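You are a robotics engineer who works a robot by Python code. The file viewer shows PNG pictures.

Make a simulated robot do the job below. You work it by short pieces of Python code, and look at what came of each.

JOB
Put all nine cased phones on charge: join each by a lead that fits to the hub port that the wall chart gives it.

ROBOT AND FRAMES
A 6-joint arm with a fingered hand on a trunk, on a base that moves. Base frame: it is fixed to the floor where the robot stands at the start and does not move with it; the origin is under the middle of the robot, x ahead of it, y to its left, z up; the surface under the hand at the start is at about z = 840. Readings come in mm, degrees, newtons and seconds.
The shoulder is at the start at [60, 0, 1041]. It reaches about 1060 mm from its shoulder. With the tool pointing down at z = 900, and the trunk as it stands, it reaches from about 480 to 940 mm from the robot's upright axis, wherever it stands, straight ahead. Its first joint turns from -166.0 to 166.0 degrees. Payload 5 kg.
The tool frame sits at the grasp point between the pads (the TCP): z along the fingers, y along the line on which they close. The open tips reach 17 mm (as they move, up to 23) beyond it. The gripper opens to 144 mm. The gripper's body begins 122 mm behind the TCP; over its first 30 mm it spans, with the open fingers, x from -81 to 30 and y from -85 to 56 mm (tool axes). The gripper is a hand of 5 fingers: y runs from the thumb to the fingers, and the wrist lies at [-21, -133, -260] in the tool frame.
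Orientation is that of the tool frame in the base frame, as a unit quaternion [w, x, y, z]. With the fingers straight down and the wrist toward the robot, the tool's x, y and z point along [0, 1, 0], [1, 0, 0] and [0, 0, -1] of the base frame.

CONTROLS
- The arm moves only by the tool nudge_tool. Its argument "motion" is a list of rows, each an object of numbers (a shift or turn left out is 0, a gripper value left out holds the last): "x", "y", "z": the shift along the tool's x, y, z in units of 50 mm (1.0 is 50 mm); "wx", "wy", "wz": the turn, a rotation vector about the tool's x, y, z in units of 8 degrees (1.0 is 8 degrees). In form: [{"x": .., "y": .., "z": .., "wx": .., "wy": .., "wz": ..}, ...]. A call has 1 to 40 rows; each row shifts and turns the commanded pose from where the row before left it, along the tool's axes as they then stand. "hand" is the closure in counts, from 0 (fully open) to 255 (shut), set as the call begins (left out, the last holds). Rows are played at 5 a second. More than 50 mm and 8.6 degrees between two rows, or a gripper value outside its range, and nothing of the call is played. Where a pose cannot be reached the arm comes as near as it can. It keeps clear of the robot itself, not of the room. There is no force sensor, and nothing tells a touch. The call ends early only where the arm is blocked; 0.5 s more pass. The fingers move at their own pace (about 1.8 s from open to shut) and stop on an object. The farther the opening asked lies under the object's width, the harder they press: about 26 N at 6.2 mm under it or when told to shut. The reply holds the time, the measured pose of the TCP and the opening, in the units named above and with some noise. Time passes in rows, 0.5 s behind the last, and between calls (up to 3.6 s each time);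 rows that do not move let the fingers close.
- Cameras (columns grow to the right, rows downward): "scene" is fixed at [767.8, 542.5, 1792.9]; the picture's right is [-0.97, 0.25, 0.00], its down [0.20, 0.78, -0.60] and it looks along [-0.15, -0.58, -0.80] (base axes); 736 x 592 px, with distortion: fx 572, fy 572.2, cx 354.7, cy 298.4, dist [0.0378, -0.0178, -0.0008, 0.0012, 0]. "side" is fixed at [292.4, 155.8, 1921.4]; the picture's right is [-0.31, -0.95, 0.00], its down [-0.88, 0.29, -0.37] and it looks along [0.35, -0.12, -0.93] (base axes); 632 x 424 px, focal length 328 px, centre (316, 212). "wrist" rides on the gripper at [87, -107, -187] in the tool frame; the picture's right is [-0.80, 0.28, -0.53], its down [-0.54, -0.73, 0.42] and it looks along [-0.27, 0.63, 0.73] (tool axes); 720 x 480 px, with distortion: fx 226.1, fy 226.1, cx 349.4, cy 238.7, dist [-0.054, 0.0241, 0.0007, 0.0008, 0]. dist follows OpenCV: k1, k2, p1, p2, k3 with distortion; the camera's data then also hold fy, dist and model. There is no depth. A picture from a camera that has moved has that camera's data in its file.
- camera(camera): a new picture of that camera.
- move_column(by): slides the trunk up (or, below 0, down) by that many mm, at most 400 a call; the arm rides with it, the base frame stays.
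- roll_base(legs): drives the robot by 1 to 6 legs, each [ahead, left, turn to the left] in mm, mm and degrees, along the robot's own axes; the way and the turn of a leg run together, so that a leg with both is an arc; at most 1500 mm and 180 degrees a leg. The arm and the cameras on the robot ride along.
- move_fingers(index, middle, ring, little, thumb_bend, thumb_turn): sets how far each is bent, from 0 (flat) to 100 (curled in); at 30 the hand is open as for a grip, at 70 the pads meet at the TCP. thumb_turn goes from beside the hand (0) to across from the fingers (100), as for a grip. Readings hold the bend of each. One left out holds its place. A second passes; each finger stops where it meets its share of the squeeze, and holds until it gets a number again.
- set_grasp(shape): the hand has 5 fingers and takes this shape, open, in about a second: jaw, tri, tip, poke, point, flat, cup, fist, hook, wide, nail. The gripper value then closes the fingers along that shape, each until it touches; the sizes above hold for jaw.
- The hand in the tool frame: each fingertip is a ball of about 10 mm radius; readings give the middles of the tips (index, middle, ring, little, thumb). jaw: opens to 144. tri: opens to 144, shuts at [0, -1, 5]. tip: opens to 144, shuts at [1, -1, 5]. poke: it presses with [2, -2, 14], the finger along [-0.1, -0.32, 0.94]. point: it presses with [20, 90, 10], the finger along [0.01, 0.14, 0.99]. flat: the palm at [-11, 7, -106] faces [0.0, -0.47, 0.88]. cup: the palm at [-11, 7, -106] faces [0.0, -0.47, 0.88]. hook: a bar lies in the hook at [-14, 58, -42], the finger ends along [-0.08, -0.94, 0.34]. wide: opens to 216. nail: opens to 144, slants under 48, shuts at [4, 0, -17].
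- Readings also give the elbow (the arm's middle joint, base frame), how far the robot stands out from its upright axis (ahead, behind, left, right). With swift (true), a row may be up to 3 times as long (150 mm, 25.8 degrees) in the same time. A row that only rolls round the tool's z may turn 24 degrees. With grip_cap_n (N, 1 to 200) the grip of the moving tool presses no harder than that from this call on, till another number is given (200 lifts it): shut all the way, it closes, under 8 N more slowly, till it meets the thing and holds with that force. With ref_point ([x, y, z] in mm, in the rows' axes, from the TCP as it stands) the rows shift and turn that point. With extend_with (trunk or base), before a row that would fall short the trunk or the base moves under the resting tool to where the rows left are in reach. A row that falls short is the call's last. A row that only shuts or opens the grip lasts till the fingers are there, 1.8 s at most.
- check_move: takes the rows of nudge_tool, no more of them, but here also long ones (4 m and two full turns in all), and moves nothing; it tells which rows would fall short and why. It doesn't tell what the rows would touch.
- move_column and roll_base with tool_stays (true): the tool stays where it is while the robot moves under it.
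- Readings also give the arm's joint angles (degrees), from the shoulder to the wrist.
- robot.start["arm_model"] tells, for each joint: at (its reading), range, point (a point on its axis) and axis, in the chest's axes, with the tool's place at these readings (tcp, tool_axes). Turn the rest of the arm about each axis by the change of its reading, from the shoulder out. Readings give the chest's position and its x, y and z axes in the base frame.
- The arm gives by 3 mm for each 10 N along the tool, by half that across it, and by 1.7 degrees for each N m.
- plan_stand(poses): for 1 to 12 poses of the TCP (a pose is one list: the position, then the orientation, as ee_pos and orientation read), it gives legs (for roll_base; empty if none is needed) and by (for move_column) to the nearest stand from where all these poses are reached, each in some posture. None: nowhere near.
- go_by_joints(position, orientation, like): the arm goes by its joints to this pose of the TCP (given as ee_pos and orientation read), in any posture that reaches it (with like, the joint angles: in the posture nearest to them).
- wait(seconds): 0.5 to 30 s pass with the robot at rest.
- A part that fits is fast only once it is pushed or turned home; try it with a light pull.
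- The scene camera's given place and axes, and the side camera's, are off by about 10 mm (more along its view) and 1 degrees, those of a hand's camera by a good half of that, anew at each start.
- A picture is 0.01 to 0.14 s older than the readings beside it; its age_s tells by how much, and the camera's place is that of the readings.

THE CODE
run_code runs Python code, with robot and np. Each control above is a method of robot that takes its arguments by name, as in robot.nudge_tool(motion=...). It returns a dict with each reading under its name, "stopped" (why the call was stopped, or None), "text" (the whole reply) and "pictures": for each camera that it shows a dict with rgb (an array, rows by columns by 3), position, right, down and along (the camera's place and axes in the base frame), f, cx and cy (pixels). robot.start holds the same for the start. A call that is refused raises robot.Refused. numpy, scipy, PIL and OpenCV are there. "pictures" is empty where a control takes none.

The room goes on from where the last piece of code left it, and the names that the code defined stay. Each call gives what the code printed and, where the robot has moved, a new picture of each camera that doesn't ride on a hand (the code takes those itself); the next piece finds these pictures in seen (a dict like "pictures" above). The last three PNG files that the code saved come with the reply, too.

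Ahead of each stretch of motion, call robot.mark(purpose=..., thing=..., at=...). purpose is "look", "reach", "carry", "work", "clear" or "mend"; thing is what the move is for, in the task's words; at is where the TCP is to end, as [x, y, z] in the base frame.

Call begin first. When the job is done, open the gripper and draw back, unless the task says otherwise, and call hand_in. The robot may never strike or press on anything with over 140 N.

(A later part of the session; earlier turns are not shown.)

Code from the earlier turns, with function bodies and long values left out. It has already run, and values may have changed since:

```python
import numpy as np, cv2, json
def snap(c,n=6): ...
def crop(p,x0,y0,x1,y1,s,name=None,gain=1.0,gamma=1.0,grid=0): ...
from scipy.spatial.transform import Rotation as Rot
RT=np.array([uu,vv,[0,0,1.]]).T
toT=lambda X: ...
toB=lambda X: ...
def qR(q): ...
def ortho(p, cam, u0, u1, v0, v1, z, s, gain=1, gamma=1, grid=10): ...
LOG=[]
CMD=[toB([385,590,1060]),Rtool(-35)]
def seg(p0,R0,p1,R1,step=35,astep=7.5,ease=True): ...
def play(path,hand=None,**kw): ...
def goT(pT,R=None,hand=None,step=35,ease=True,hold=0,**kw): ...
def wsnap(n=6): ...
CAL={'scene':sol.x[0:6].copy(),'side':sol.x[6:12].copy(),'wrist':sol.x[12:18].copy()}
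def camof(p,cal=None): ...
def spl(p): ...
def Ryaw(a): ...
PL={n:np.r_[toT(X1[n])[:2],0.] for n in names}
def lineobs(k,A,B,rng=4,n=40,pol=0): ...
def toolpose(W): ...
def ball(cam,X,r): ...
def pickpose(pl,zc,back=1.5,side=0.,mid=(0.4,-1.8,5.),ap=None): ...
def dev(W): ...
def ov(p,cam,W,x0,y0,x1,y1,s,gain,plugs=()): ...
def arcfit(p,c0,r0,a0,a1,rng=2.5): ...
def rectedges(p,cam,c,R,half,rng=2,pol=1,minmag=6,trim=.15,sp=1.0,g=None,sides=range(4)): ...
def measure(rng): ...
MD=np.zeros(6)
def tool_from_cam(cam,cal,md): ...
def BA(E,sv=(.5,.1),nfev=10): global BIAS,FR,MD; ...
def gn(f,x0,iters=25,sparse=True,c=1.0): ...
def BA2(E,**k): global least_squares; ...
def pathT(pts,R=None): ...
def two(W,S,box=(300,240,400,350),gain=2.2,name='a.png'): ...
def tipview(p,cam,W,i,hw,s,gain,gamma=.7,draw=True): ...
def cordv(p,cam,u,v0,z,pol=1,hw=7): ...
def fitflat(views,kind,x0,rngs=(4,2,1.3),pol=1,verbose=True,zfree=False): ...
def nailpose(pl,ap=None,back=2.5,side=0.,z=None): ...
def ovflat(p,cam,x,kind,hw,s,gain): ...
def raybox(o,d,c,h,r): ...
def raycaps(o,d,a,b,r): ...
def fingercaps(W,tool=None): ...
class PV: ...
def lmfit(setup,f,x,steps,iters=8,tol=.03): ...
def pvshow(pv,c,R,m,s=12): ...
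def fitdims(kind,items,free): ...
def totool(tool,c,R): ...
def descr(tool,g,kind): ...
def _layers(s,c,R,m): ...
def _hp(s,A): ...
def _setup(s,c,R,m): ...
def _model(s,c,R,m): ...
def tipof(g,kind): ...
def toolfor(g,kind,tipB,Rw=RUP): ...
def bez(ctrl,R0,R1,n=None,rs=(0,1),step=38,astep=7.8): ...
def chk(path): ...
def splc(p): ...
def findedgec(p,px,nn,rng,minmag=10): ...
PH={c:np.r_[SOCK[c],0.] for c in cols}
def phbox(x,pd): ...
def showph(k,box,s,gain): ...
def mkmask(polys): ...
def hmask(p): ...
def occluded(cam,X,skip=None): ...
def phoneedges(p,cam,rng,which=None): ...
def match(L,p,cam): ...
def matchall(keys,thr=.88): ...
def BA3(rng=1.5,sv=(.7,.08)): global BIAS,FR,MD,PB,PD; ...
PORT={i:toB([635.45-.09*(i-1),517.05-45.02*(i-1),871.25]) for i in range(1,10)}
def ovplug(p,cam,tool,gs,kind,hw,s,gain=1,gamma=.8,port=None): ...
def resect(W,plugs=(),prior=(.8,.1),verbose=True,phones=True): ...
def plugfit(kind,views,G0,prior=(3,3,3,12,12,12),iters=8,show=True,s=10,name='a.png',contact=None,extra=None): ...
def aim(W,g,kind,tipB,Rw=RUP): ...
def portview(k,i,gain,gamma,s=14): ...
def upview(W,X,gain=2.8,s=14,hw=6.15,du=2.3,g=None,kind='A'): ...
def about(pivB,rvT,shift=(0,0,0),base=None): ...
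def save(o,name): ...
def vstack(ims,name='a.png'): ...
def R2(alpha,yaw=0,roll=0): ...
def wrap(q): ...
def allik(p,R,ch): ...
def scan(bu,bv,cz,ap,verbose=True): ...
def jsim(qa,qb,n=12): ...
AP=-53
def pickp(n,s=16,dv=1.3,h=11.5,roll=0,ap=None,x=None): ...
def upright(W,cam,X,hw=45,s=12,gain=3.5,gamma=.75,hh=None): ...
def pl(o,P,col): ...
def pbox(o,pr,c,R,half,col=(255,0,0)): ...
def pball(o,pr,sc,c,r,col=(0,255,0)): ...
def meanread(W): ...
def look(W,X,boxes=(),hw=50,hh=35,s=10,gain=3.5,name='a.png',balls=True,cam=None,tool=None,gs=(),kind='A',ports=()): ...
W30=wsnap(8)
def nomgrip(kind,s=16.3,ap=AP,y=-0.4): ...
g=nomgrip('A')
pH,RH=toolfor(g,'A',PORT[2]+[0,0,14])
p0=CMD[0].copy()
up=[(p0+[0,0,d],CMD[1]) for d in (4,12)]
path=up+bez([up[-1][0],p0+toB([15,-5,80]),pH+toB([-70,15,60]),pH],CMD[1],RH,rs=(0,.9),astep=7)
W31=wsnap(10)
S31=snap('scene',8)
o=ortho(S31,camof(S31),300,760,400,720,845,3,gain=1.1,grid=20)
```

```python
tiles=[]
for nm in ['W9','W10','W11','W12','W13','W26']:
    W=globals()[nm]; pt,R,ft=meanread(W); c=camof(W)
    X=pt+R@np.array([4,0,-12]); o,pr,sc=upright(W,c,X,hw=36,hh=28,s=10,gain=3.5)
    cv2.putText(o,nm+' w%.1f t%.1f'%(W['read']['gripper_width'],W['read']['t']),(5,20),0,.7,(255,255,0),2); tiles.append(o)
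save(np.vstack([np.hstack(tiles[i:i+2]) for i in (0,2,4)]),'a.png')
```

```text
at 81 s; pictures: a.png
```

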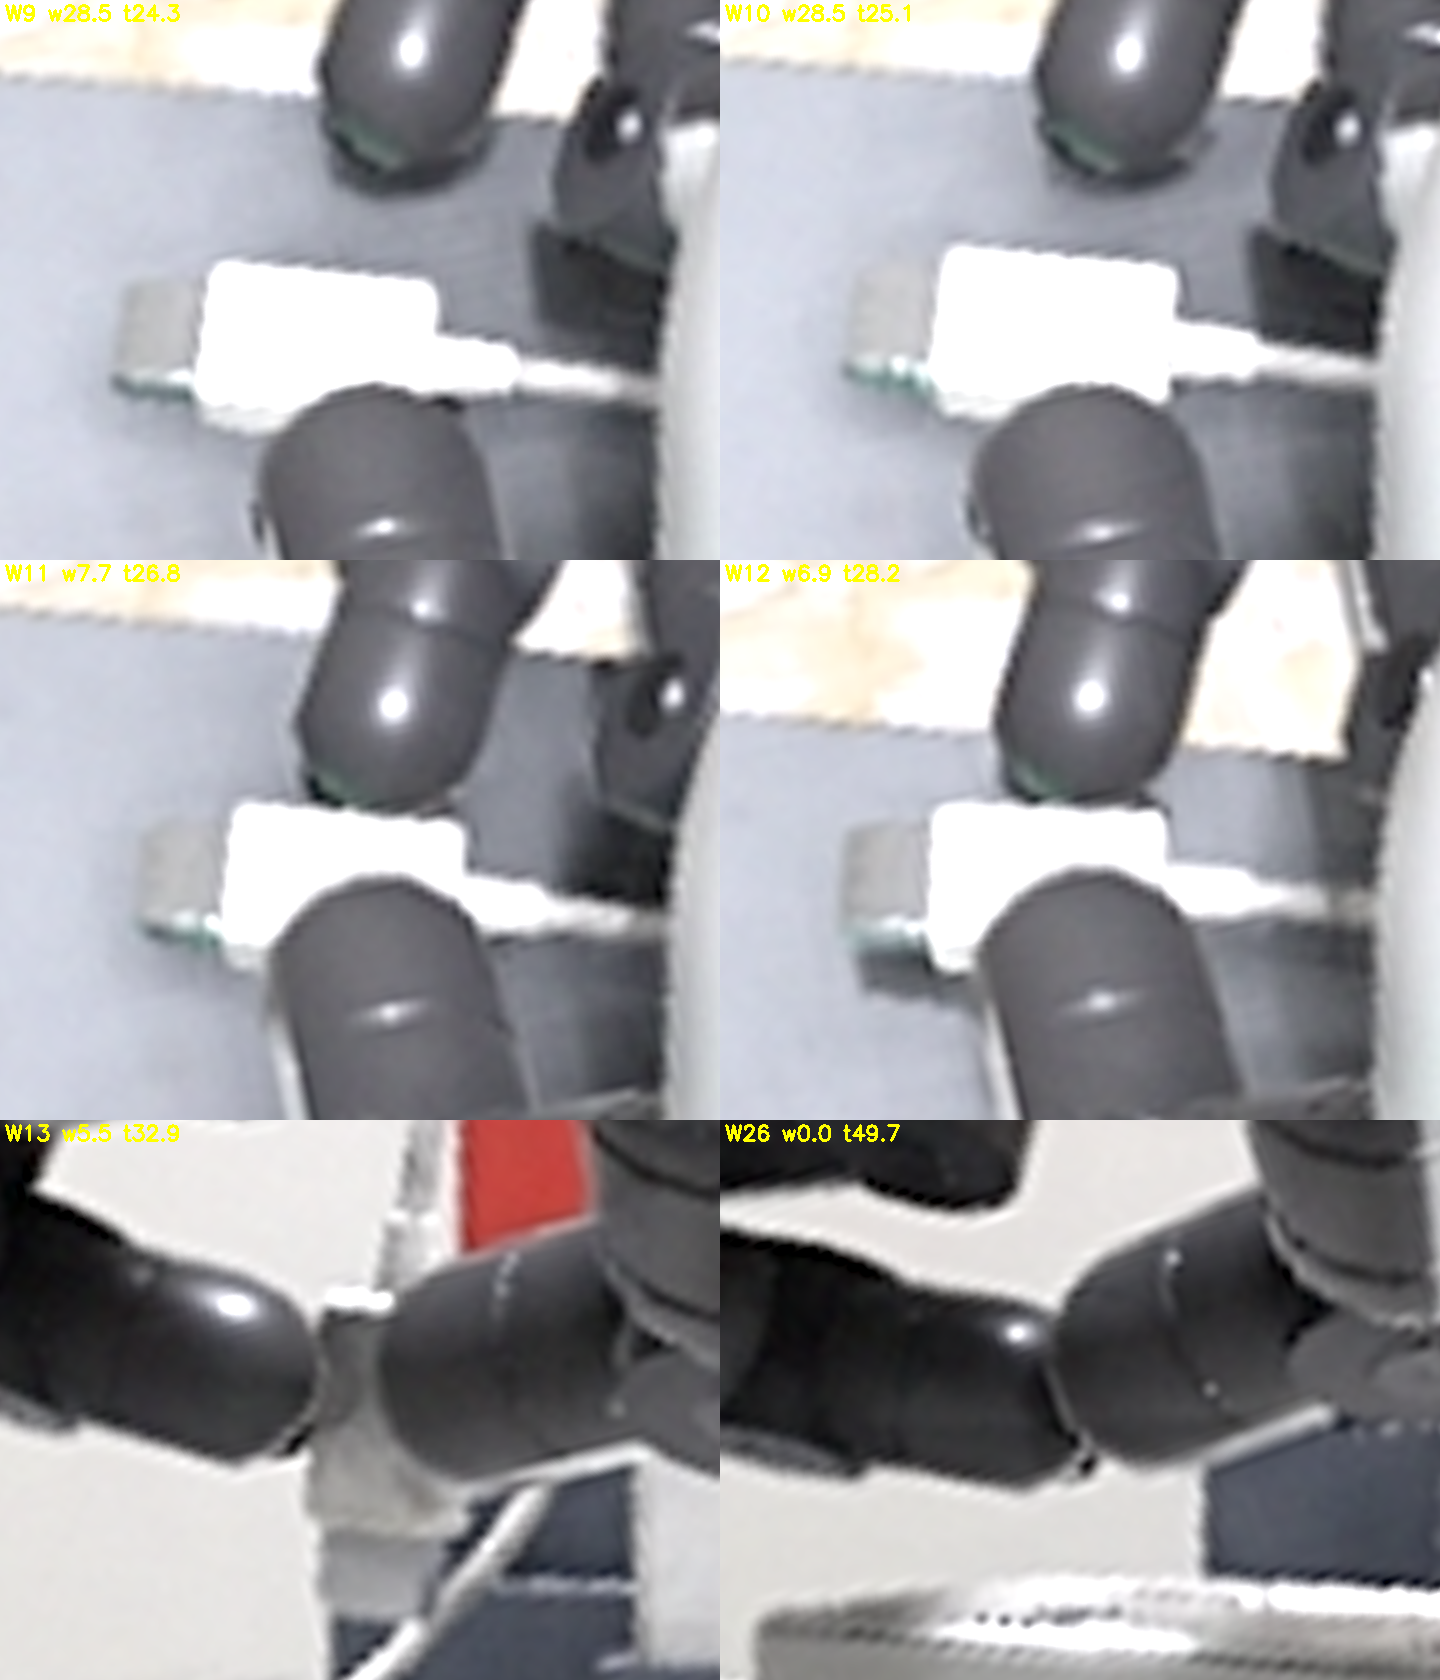

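```python
W31b=wsnap(30)
for i in range(3,16):
    L=LOG[i]
    if 'cmd' in L:
        R=qR(L['orientation']); p=np.array(L['ee_pos']); ft=np.array(L['fingertips'])
        print(i,L['shape'],'cmd',toT(L['cmd'][0]).round(1),'meas',toT(p).round(1),'idx',toT(p+R@ft[0]).round(1),'thumb',toT(p+R@ft[4]).round(1))
c=camof(W31b); uv=c.proj(PORT[1]); print(uv)
x0,y0=int(uv[0])-16,int(uv[1])-16
a=W31b['f32'][y0:y0+32,x0:x0+32]
o=cv2.resize(np.clip((a-20)*2,0,255).astype(np.uint8),None,fx=24,fy=24,interpolation=cv2.INTER_NEAREST)
print(a.mean(2)[7:26,9:24].round().astype(int))
uv=c.proj(toB([PH['red'][0],PH['red'][1],PH['red'][2]])); x0,y0=int(uv[0])-16,int(uv[1])-16
a=W31b['f32'][y0:y0+32,x0:x0+32]
o2=cv2.resize(np.clip((a)*2,0,255).astype(np.uint8),None,fx=24,fy=24,interpolation=cv2.INTER_NEAREST)
save(np.hstack([o,o2]),'a.png')
```

```text
3 tip cmd [382. 612. 900.] meas [382.1 610.7 900.9] idx [378.  637.2 896.9] thumb [380.  580.6 897.3]
4 tip cmd [382.8 616.4 862.2] meas [382.9 616.  862.2] idx [378.1 636.  857.9] thumb [381.2 594.5 858.5]
5 tip cmd [381.9 612.9 853.6] meas [383.2 613.5 857. ] idx [378.6 633.5 852.6] thumb [379.4 590.7 853.8]
6 tip cmd [381.9 614.7 853.6] meas [382.9 613.4 857.7] idx [378.3 633.4 853.4] thumb [380.8 593.3 855.6]
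7 tip cmd [381.9 622.1 858.6] meas [382.9 622.1 858.4] idx [378.3 642.1 854.1] thumb [382.  598.6 854.1]
8 tip cmd [381.9 620.6 853.6] meas [383.2 620.4 856.9] idx [378.2 642.3 853.4] thumb [380.2 594.7 855. ]
9 tip cmd [381.9 615.6 871.6] meas [380.7 614.5 871.5] idx [376.7 637.4 866.4] thumb [380.6 588.8 867.5]
11 nail cmd [381.9 615.6 871.6] meas [380.8 614.6 871.4] idx [385.9 637.3 886.2] thumb [389.9 588.7 887.9]
12 nail cmd [378.6 618.9 842.5] meas [378.2 618.4 843.1] idx [383.  643.8 858.4] thumb [384.7 592.1 860.2]
13 nail cmd [376.1 618.9 837.5] meas [376.5 619.3 838.5] idx [381.2 644.7 853.8] thumb [381.8 594.  856. ]
14 nail cmd [376.1 618.9 837.5] meas [376.5 618.  839. ] idx [380.6 631.2 854.4] thumb [381.9 598.8 855.6]
15 nail cmd [376.1 618.9 861.5] meas [375.7 619.4 861.3] idx [377.2 632.4 877.3] thumb [381.1 601.3 877.7]
[334.083 341.777]
[[127 127 127 127 127 127 128 128 128 128 126 124 121 116 109]
 [127 127 127 127 127 128 127 116 118 128 130 127 124 118 110]
 [127 127 127 127 128 129 125  84  63  84 104 116 124 120 112]
 [127 127 127 127 128 130 117  67  50  50  53  61  82 108 113]
 [127 127 127 128 129 130 106  60  61  57  55  49  81 117 115]
 [127 127 127 127 130 128  89  57  66  61  54  55  97 120 115]
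 [127 127 127 128 131 120  70  55  61  56  49  66 110 121 114]
 [127 127 127 128 132 105  53  54  56  54  50  81 121 121 114]
 [127 127 128 130 130  83  44  51  51  51  54  95 124 120 114]
 [127 127 128 132 122  59  45  51  52  50  66 112 127 119 114]
 [127 127 128 133 105  46  54  57  58  53  79 121 127 119 114]
 [127 128 130 131  81  49  62  63  62  60  96 126 126 119 115]
 [127 128 132 122  58  55  64  67  65  72 112 129 125 120 115]
 [127 128 132 102  44  55  59  62  62  83 122 128 125 121 117]
 [127 129 126  89  54  53  50  53  60  98 128 127 125 122 118]
 [127 128 128 115 107  98  73  58  67 107 130 127 125 123 120]
 [127 128 129 130 131 129 119 107 101 118 129 127 126 124 121]
 [127 127 128 128 129 130 131 131 127 127 128 127 126 125 122]
 [127 127 128 128 128 128 128 129 129 128 128 127 126 125 123]]
at 89 s; pictures: a.png
```

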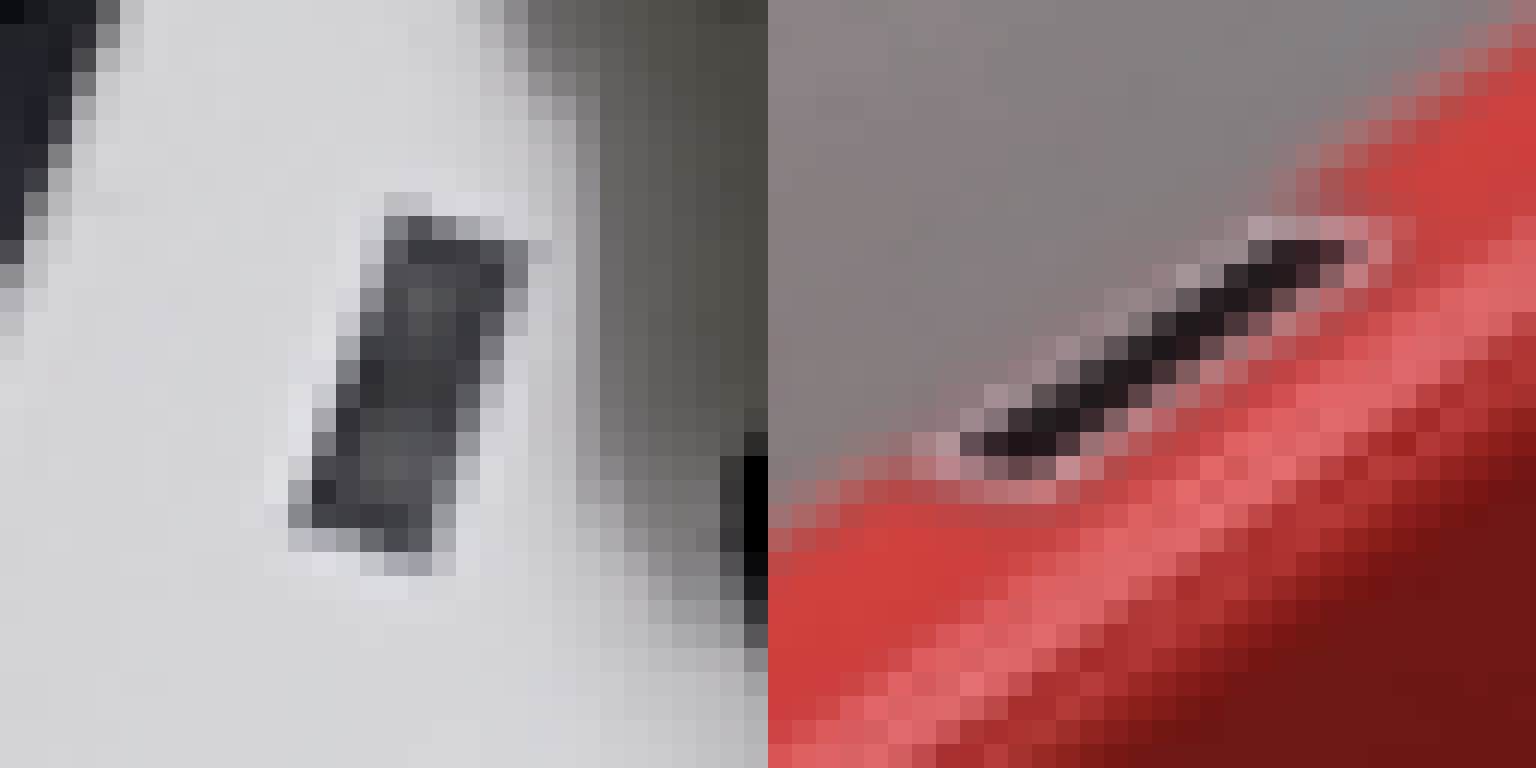

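```python
S31=snap('scene',12); cS=camof(S31)
for n,x0 in [('C2',PL['C2']),('A3',PL['A3']),('C3',PL['C3']),('A2',[350.5,550,12]),('C1',[414,596,8])]:
    x=fitflat([(S31,cS,(0,1,2,3))],n[0],x0); print(n,np.array(PL[n]).round(1))
    if n in('A2','C1'): globals()['x'+n]=x
save(np.hstack([ovflat(S31,cS,xA2,'A',22,14,1),ovflat(S31,cS,xC1,'C',22,14,1)]),'a.png')
```

```text
flat C [349.297 509.383   0.103 847.059] cost 3.3/26
C2 [349.5 511.6   0.2]
flat A [349.352 480.186   1.443 848.008] cost 3.8/27
A3 [349.5 480.3  -0. ]
flat C [349.08  448.165   0.523 847.059] cost 1.8/24
C3 [349.3 448.2   0.2]
flat A [351.415 551.019  12.247 848.008] cost 6.0/29
A2 [349.6 543.6  -0.2]
flat C [413.976 596.199   9.966 847.059] cost 11.5/31
C1 [377.7 575.1   2.7]
at 93 s; pictures: a.png
```

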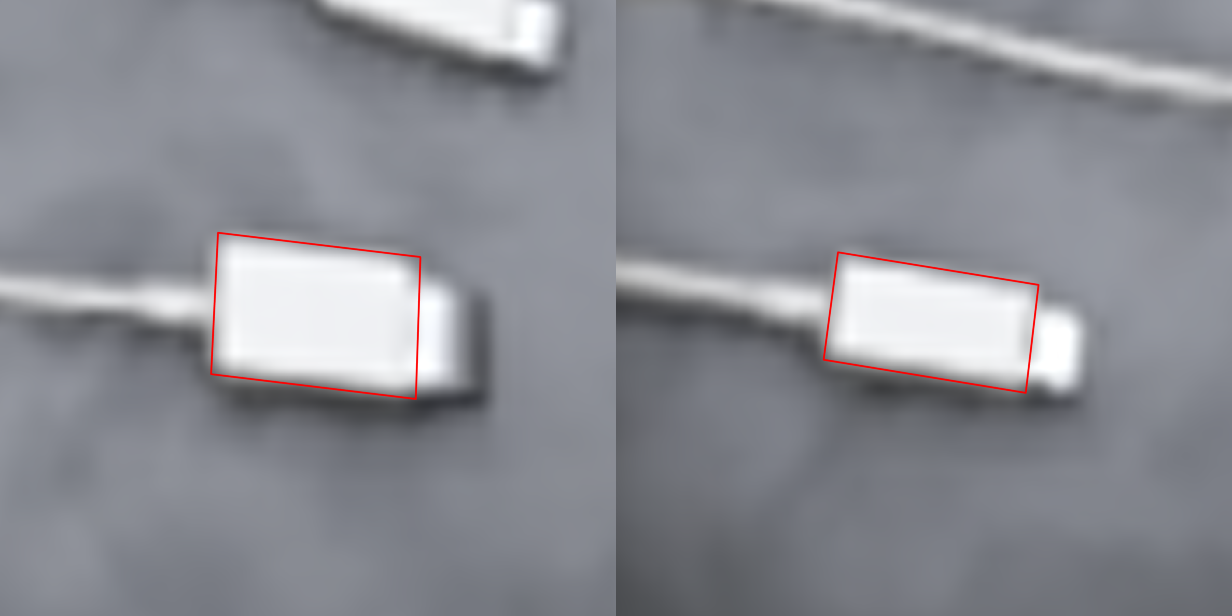

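```python
PL['A2']=xA2[:3].copy(); PL['C1']=xC1[:3].copy(); PL['C2']=np.array([349.3,509.5,0.1])
R=R2(-53,0,-2); print('thumb dz',(R@np.array([0,-18,0]))[2])
p1,R1=pickp('A2',s=16.5,dv=0.3,h=10.4,roll=-2)
robot.mark(purpose='mend',thing='hub plug of lead 2',at=p1.round().tolist())
ph=p1+[0,0,14]
path=bez([CMD[0],CMD[0]+toB([-70,15,45]),ph+toB([15,-5,70]),ph],CMD[1],R1,rs=(0.05,.97),astep=7.5); chk(path)
path+=seg(ph,R1,p1,R1,step=7); chk(path)
r=play(path,hand=220)
W32=wsnap(8); _=look(W32,None,['A2','C2','A3'])
```

```text
thumb dz -0.6281909406450175
   rows 18 max joint step 9 smin 0.17 [-12.  27.  71. -80.  76.  44.] [ -9.  57. 106. -61. 151. 160.] cam z min 908
   rows 21 max joint step 9 smin 0.17 [-12.  27.  70. -80.  76.  44.] [ -9.  59. 106. -61. 151. 160.] cam z min 894
t 98.5 T [358.689 553.951 855.7  ] alpha -52.3 y [ 0.21  -0.977  0.035] w 18.2 stop None q [-12.4, 58.4, 0.0, 70.5, -71.0, 148.2, 46.4] chest [124.6, 188.9, 1101.0]
   n 21 cmd [359.528 553.205 854.707] meas-cmd [-0.839  0.746  0.993] rot [-0.016  0.019 -0.122] tips [1.6, 19.8, 6.5] [-0.4, -21.1, 4.0]
at 98 s; pictures: scene, side, a.png
```

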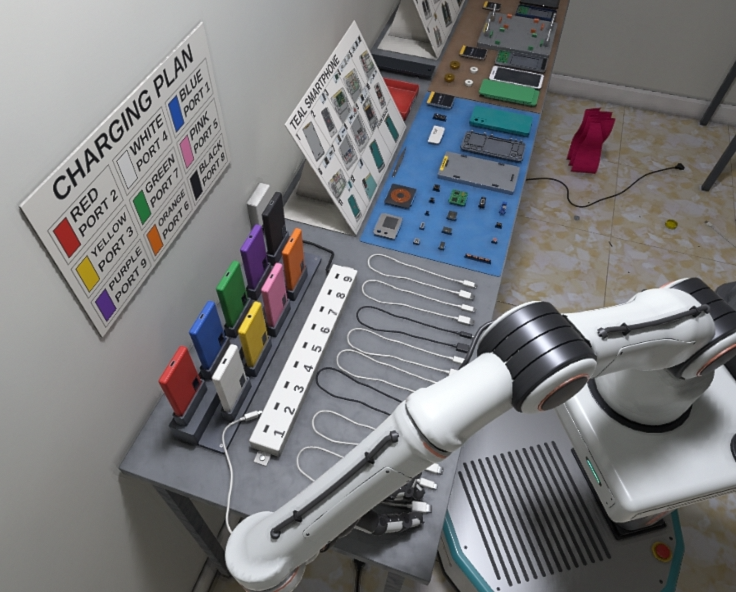

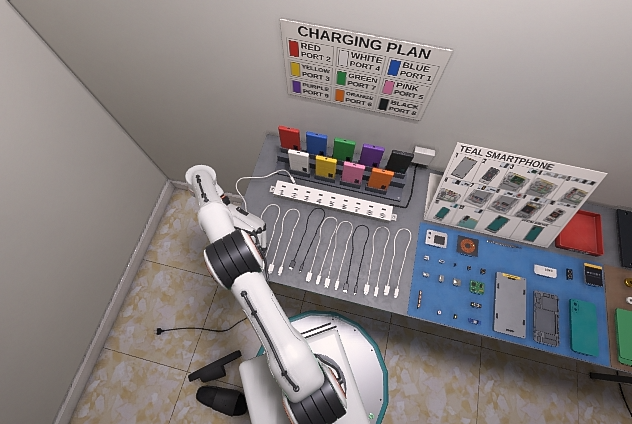

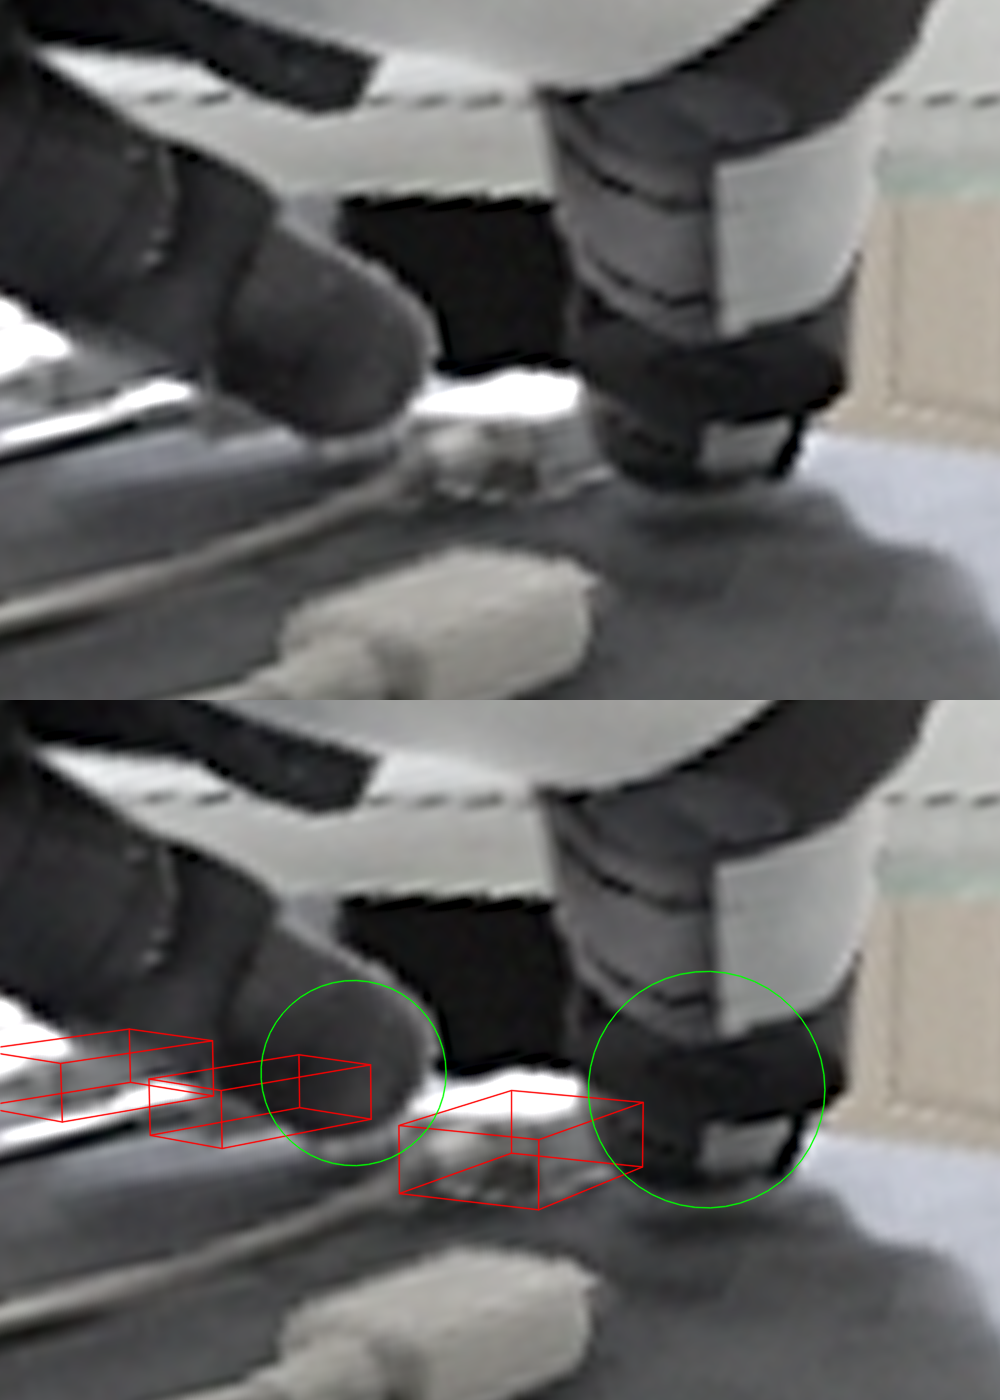

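```python
r=play([tuple(CMD)]*2,hand=255,grip_cap_n=3)
W33=wsnap(6); i1=look(W33,None,['A2'],name=None,hw=40,hh=22)
r=goT(toT(CMD[0])+[0,0,-6],step=4)
W34=wsnap(6); i2=look(W34,None,['A2'],name=None,hw=40,hh=22)
save(np.hstack([i1,i2]),'a.png')
```

```text
t 99.7 T [358.798 553.783 855.9  ] alpha -52.2 y [ 0.21  -0.977  0.035] w 12.2 stop None q [-12.4, 58.4, 0.0, 70.6, -70.9, 148.1, 46.5] chest [124.5, 188.9, 1101.0]
   n 2 cmd [359.528 553.205 854.707] meas-cmd [-0.73   0.578  1.193] rot [ 0.023 -0.076 -0.13 ] tips [0.7, 15.3, 4.8] [-0.1, -18.0, 4.4]
t 100.3 T [359.914 554.267 853.8  ] alpha -52.4 y [ 0.208 -0.978  0.032] w 12.4 stop None q [-12.3, 58.8, 0.0, 70.2, -70.9, 148.2, 46.4] chest [123.8, 189.3, 1101.3]
   n 2 cmd [359.528 553.205 848.707] meas-cmd [0.386 1.062 5.093] rot [ 0.153  0.143 -0.243] tips [0.7, 15.3, 4.8] [-1.5, -18.0, 3.2]
at 100 s; pictures: scene, side, a.png
```

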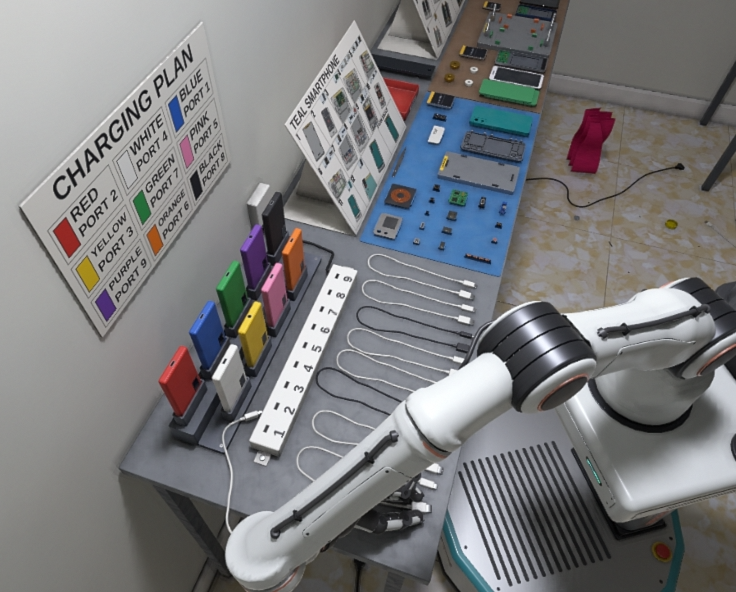

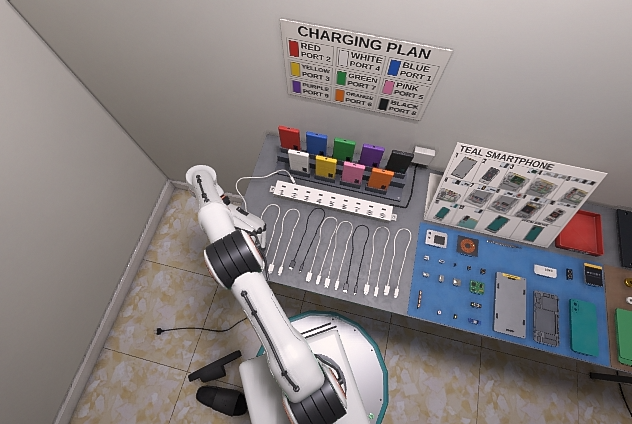

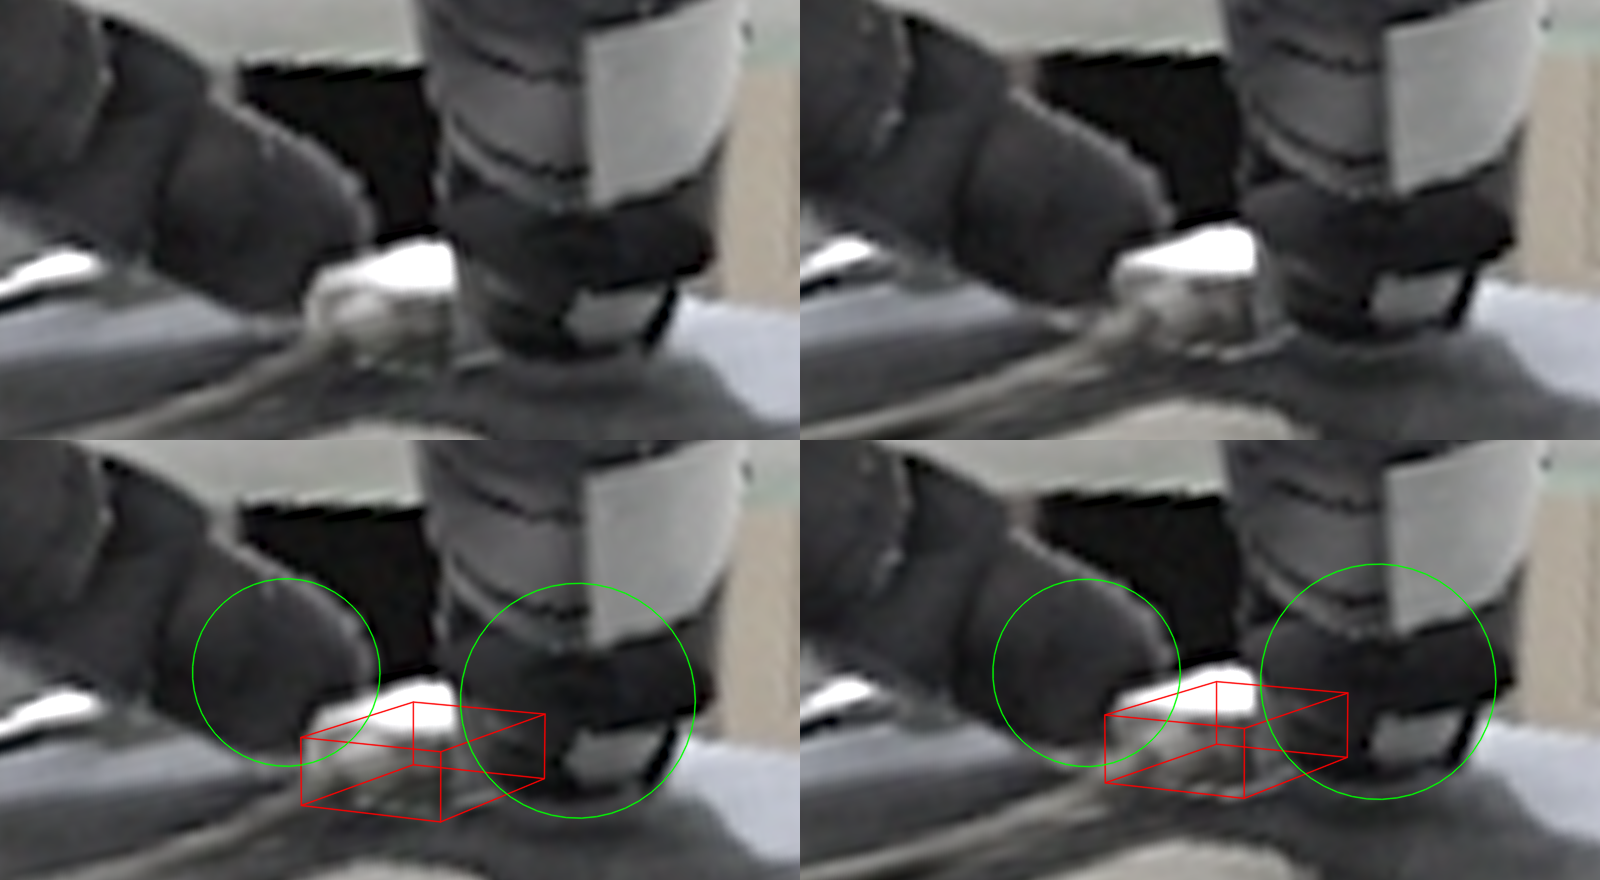

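```python
robot.mark(purpose='carry',thing='hub plug of lead 2',at=(pH-[0,0,22]).round().tolist())
p0=CMD[0].copy()
r=play([(p0,CMD[1]),(p0+[0,0,4],CMD[1]),(p0+[0,0,11],CMD[1]),(p0+[0,0,21],CMD[1])],hand=255,grip_cap_n=12)
W35=wsnap(8); i1=look(W35,None,[],name=None,hw=40,hh=22)
S35=snap('scene',6)
save(np.hstack([i2,i1]),'a.png')
```

```text
t 101.4 T [359.025 554.168 870.9  ] alpha -51.9 y [ 0.209 -0.977  0.032] w 12.0 stop None q [-12.4, 56.7, 0.0, 71.2, -72.7, 150.2, 44.7] chest [124.3, 189.4, 1100.9]
   n 4 cmd [359.528 553.205 869.707] meas-cmd [-0.503  0.963  1.193] rot [ 0.216 -0.274 -0.176] tips [3.0, 14.0, 4.6] [-0.4, -17.0, 3.1]
at 101 s; pictures: scene, side, a.png
```

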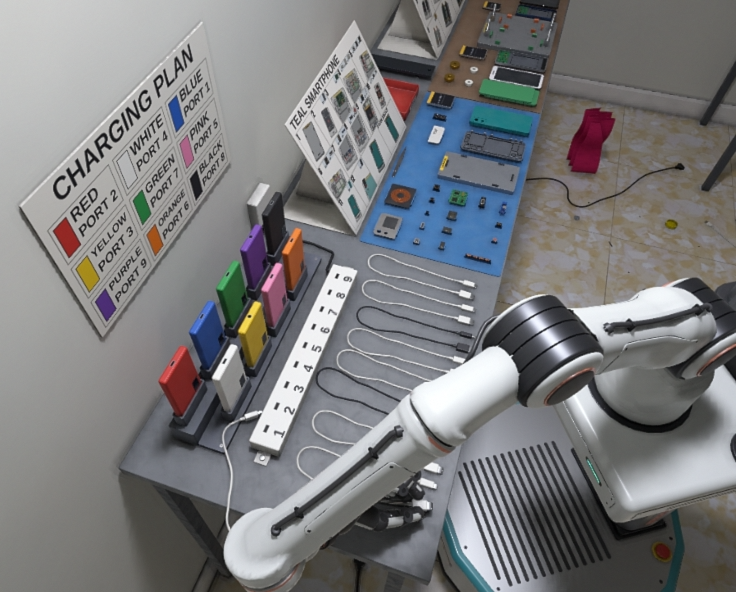

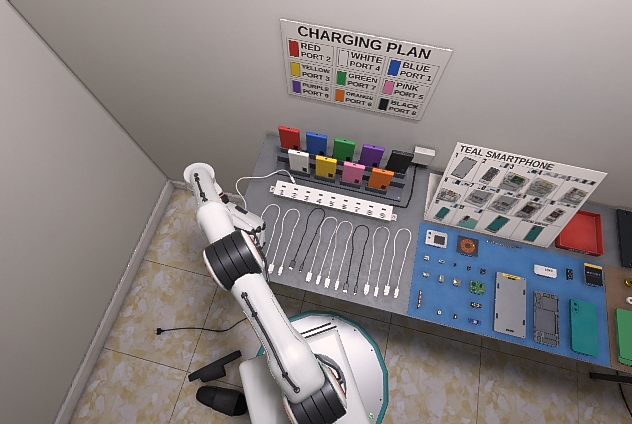

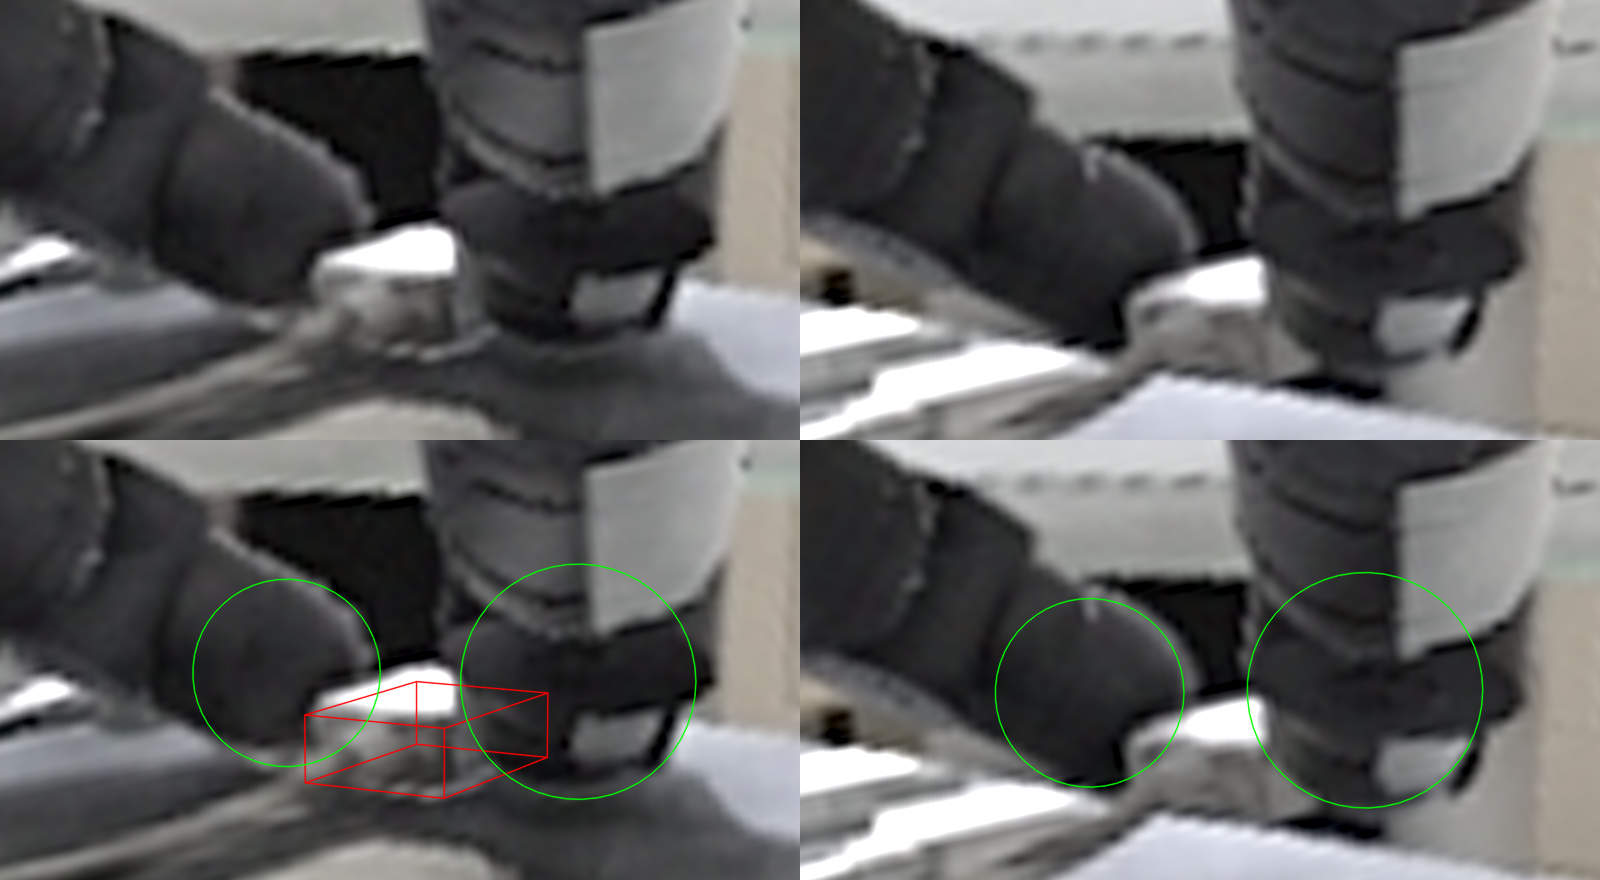

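```python
print([k for k in PV.__dict__])
pt,R,ft=meanread(W35); cS=camof(S35); uv=cS.proj(pt); x0,y0=int(uv[0])-30,int(uv[1])-25
save(crop(S35,x0,y0,x0+60,y0+50,16),'a.png')
```

```text
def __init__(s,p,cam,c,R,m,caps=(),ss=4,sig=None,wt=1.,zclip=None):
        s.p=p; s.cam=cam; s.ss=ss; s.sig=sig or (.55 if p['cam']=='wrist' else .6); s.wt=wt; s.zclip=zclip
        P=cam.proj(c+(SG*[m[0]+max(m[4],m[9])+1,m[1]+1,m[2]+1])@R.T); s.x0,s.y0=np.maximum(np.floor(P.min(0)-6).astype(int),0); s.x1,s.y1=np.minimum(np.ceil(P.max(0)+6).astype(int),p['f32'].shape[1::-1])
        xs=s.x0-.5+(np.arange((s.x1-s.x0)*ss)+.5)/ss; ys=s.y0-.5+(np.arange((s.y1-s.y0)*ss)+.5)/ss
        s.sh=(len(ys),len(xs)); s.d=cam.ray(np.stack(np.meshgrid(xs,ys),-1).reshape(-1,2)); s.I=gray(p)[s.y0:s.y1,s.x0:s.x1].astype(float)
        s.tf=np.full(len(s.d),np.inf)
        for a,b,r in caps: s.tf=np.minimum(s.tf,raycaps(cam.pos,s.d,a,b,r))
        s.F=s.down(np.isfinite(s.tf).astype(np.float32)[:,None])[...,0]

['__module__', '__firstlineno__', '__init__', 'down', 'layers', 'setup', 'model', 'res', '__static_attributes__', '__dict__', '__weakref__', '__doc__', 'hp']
at 101 s; pictures: a.png
```

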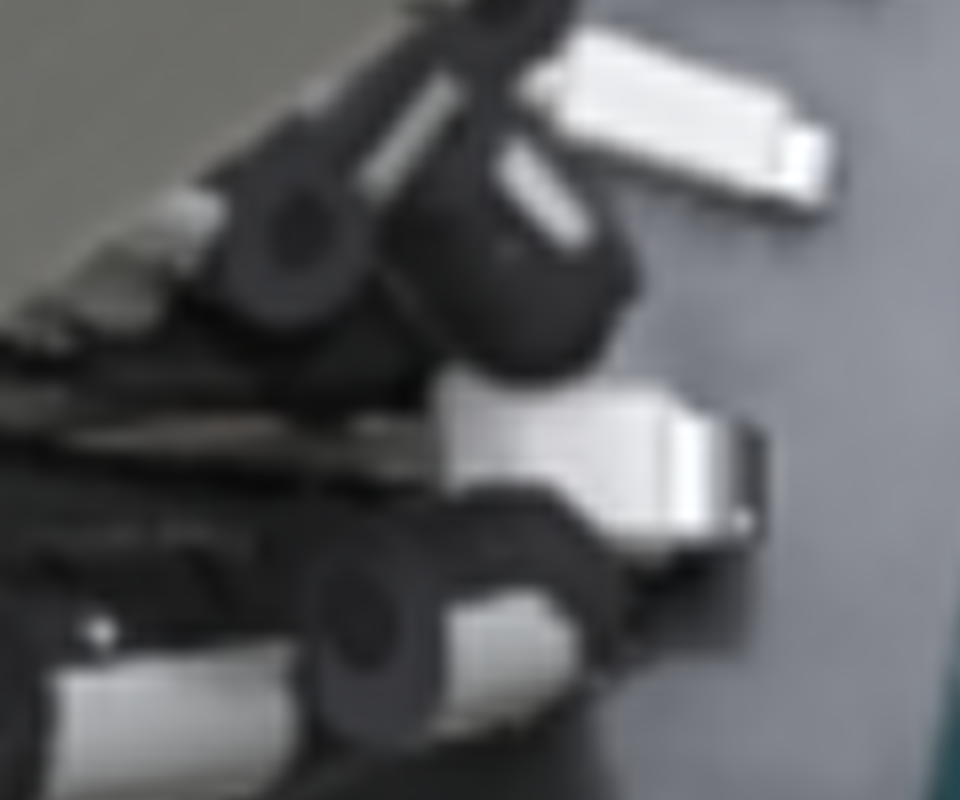

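```python
def fingercaps(W,tool=None):
    pt,R=tool or W['tool']; ft=np.array(W['read']['fingertips']); T_=lambda x:pt+R@np.array(x,float)
    i=np.array([1.6,ft[0][1],5.]); t=np.array([-.2,ft[4][1],4.])
    return [(T_(i),T_(i+[2,8,-22]),8.6),(T_(t),T_(t+[0,-7,-20]),10.4),(T_(t+[0,-7,-20]),T_(t+[0,-20,-55]),12.3)]
def settool(W):
    """tool pose that goes with the picture's own camera data"""
    W['camr']=camof(W); W['tool']=tool_from_cam(W['camr'],CAL['wrist'],MD); return W['tool']
tl=settool(W35); print(toT(tl[0]),toT(pt))
# plug pose when it lay on the table, in the hand of W33
t33=settool(W33); G0=totool(t33,toB([PL['A2'][0],PL['A2'][1],844.5]),Ryaw(PL['A2'][2])); print(G0[0])
G35=plugfit('A',[(W35,W35['camr'],tl,W35),(S35,camof(S35),tl,W35)],G0,prior=(3,3,3,5,3,5),s=12)
descr(tl,G35,'A')
im=look(W35,None,[],name=None,hw=40,hh=25,gs=[G35],tool=tl,balls=False); 
o,pr,sc=upright(W35,W35['camr'],tl[0],hw=40,hh=25,s=10)
for a,b,r_ in fingercaps(W35): pball(o,pr,sc,a,r_); pball(o,pr,sc,b,r_)
save(np.vstack([im,o]),'b.png')
```

```text
[358.724 554.525 869.662] [359.025 554.168 870.9  ]
[ 3.679 -0.329 14.188]
plugfit d [ 1.737 -0.102  1.137 -3.211  0.403  1.789] cost 2.93 c [ 3.826 -0.196 12.12 ] tip [-8.906  0.526 28.678] balls [  4.964 -14.495   4.899] [ 5.152 16.423  9.238]
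   centre [351.579 552.859 859.282] tip [331.301 547.8   859.427] axis [97.  24.2 -0.7] wide [-24.2  96.9  -5.5]
at 101 s; pictures: a.png, b.png
```

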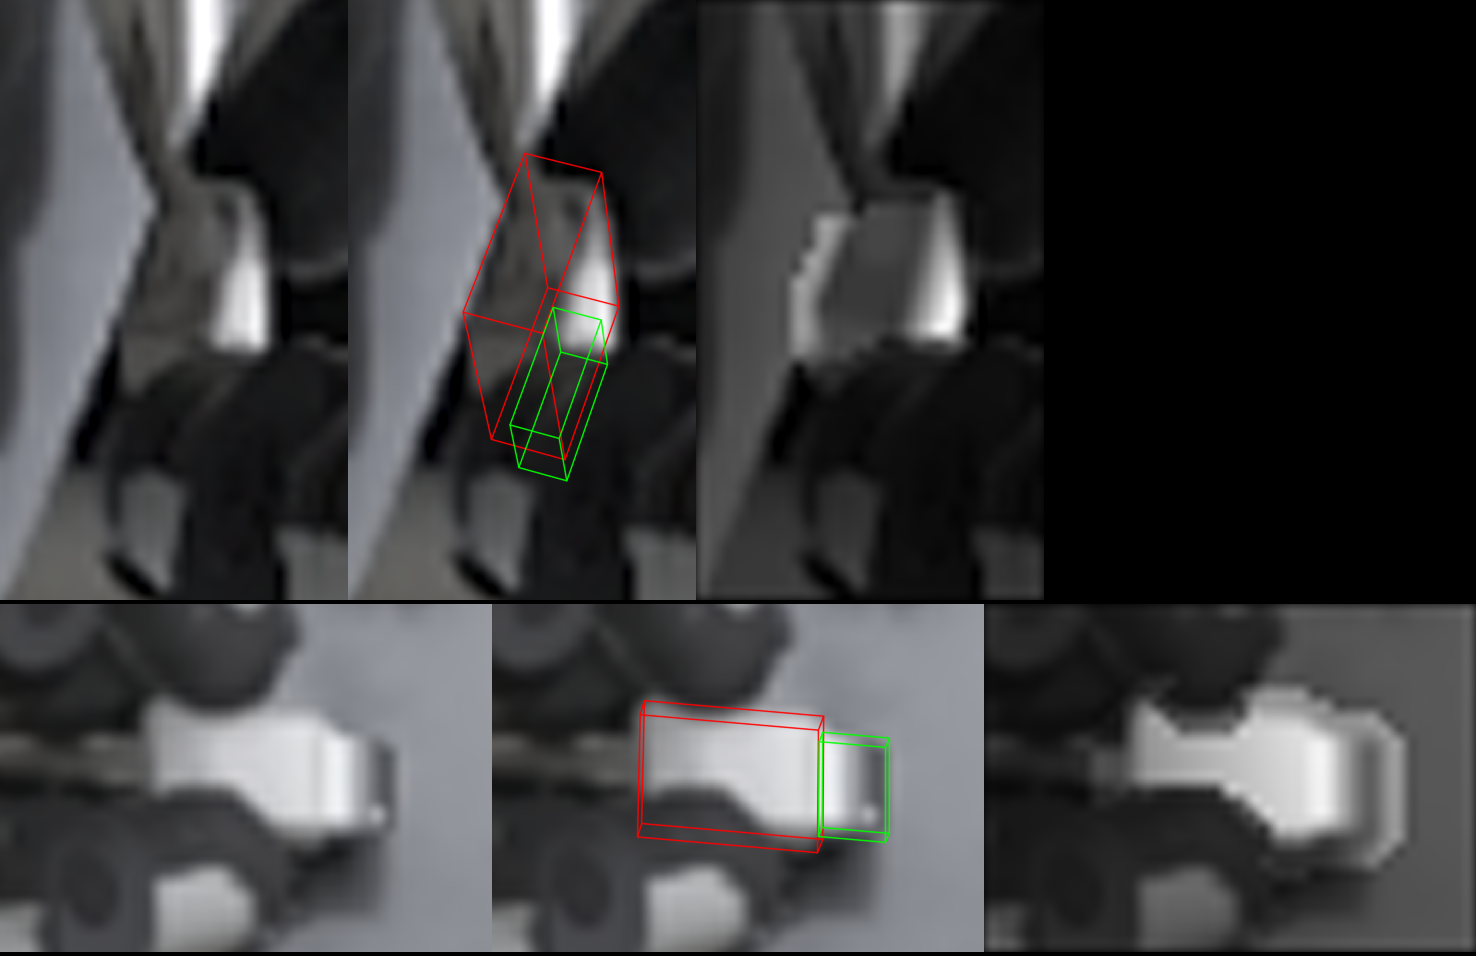

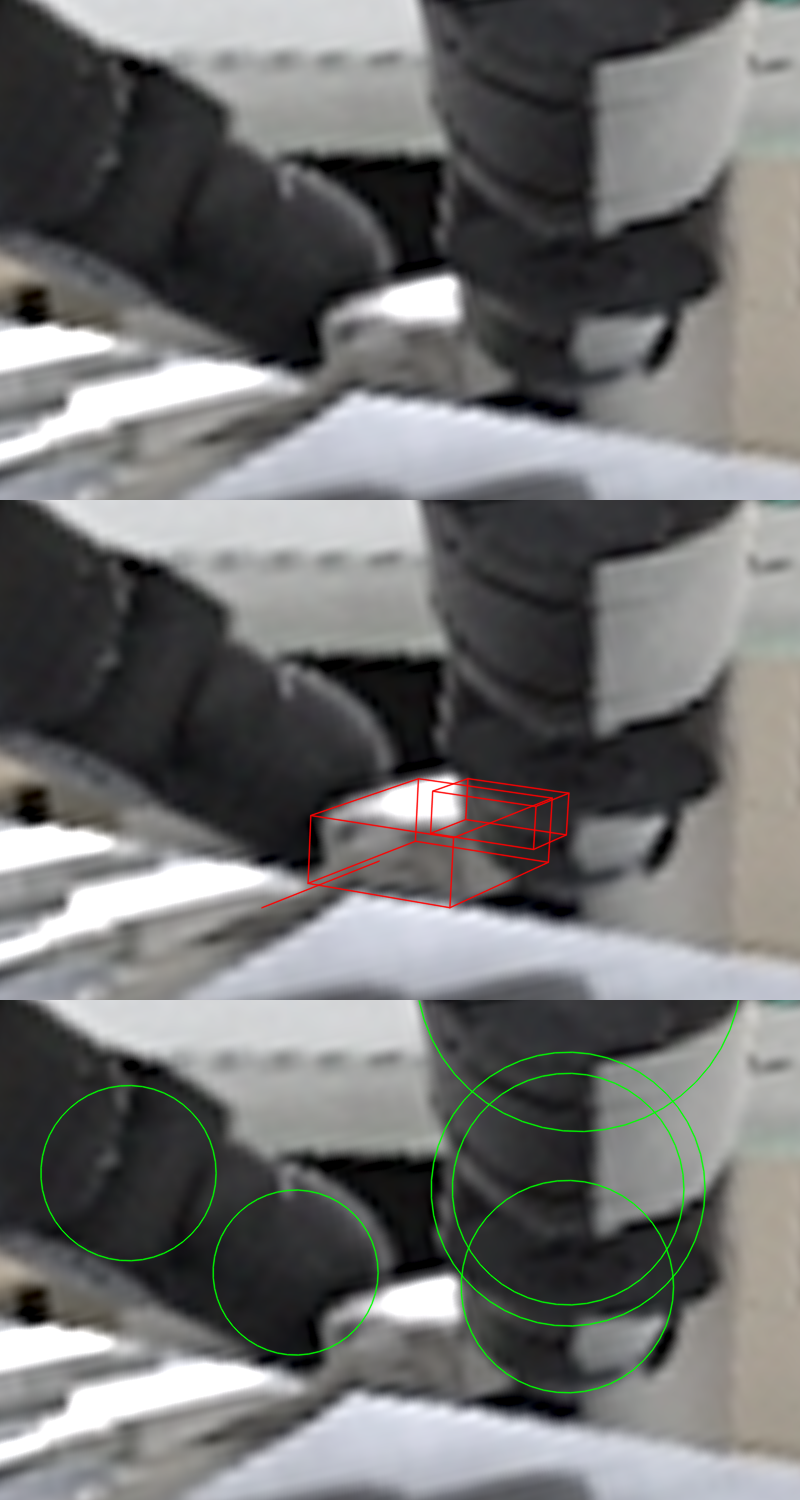

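```python
g=(G35[0].copy(),G0[1]@Rot.from_euler('z',1.8,degrees=True).as_matrix())
pH,RH=toolfor(g,'A',PORT[2]+[0,0,8]); print(toT(pH),RT.T@RH)
p0=CMD[0].copy()
path=bez([p0,p0+toB([15,-5,75]),pH+toB([-70,15,65]),pH],CMD[1],RH,rs=(0,.9),astep=7); chk(path)
r=play(path)
W36=wsnap(12); save(W36['rgb'],'w.png'); tl=settool(W36); _=look(W36,PORT[2]+[0,0,25],gs=[g],ports=[PORT[2],PORT[1]],hw=35,hh=45,s=10,gain=1.9,tool=tl,balls=False)
```

```text
[624.988 471.918 907.496] [[ 0.796 -0.033  0.604]
 [-0.047 -0.999  0.008]
 [ 0.603 -0.035 -0.797]]
   rows 20 max joint step 8 smin 0.18 [-13.  25.  72. -78.  74.  48.] [ -8.  55. 107. -60. 148. 162.] cam z min 926
t 105.9 T [626.385 472.567 907.4  ] alpha 37.1 y [-0.032 -0.999 -0.035] w 0.0 stop None q [-7.7, 32.3, 0.0, 104.5, -78.4, 74.1, 162.2] chest [124.2, 189.1, 1100.9]
   n 20 cmd [624.988 471.918 907.496] meas-cmd [ 1.397  0.65  -0.096] rot [0.006 0.061 0.05 ] tips [2.3, 5.8, 6.0] [0.3, -9.4, 4.6]
at 106 s; pictures: scene, side, w.png, a.png
```

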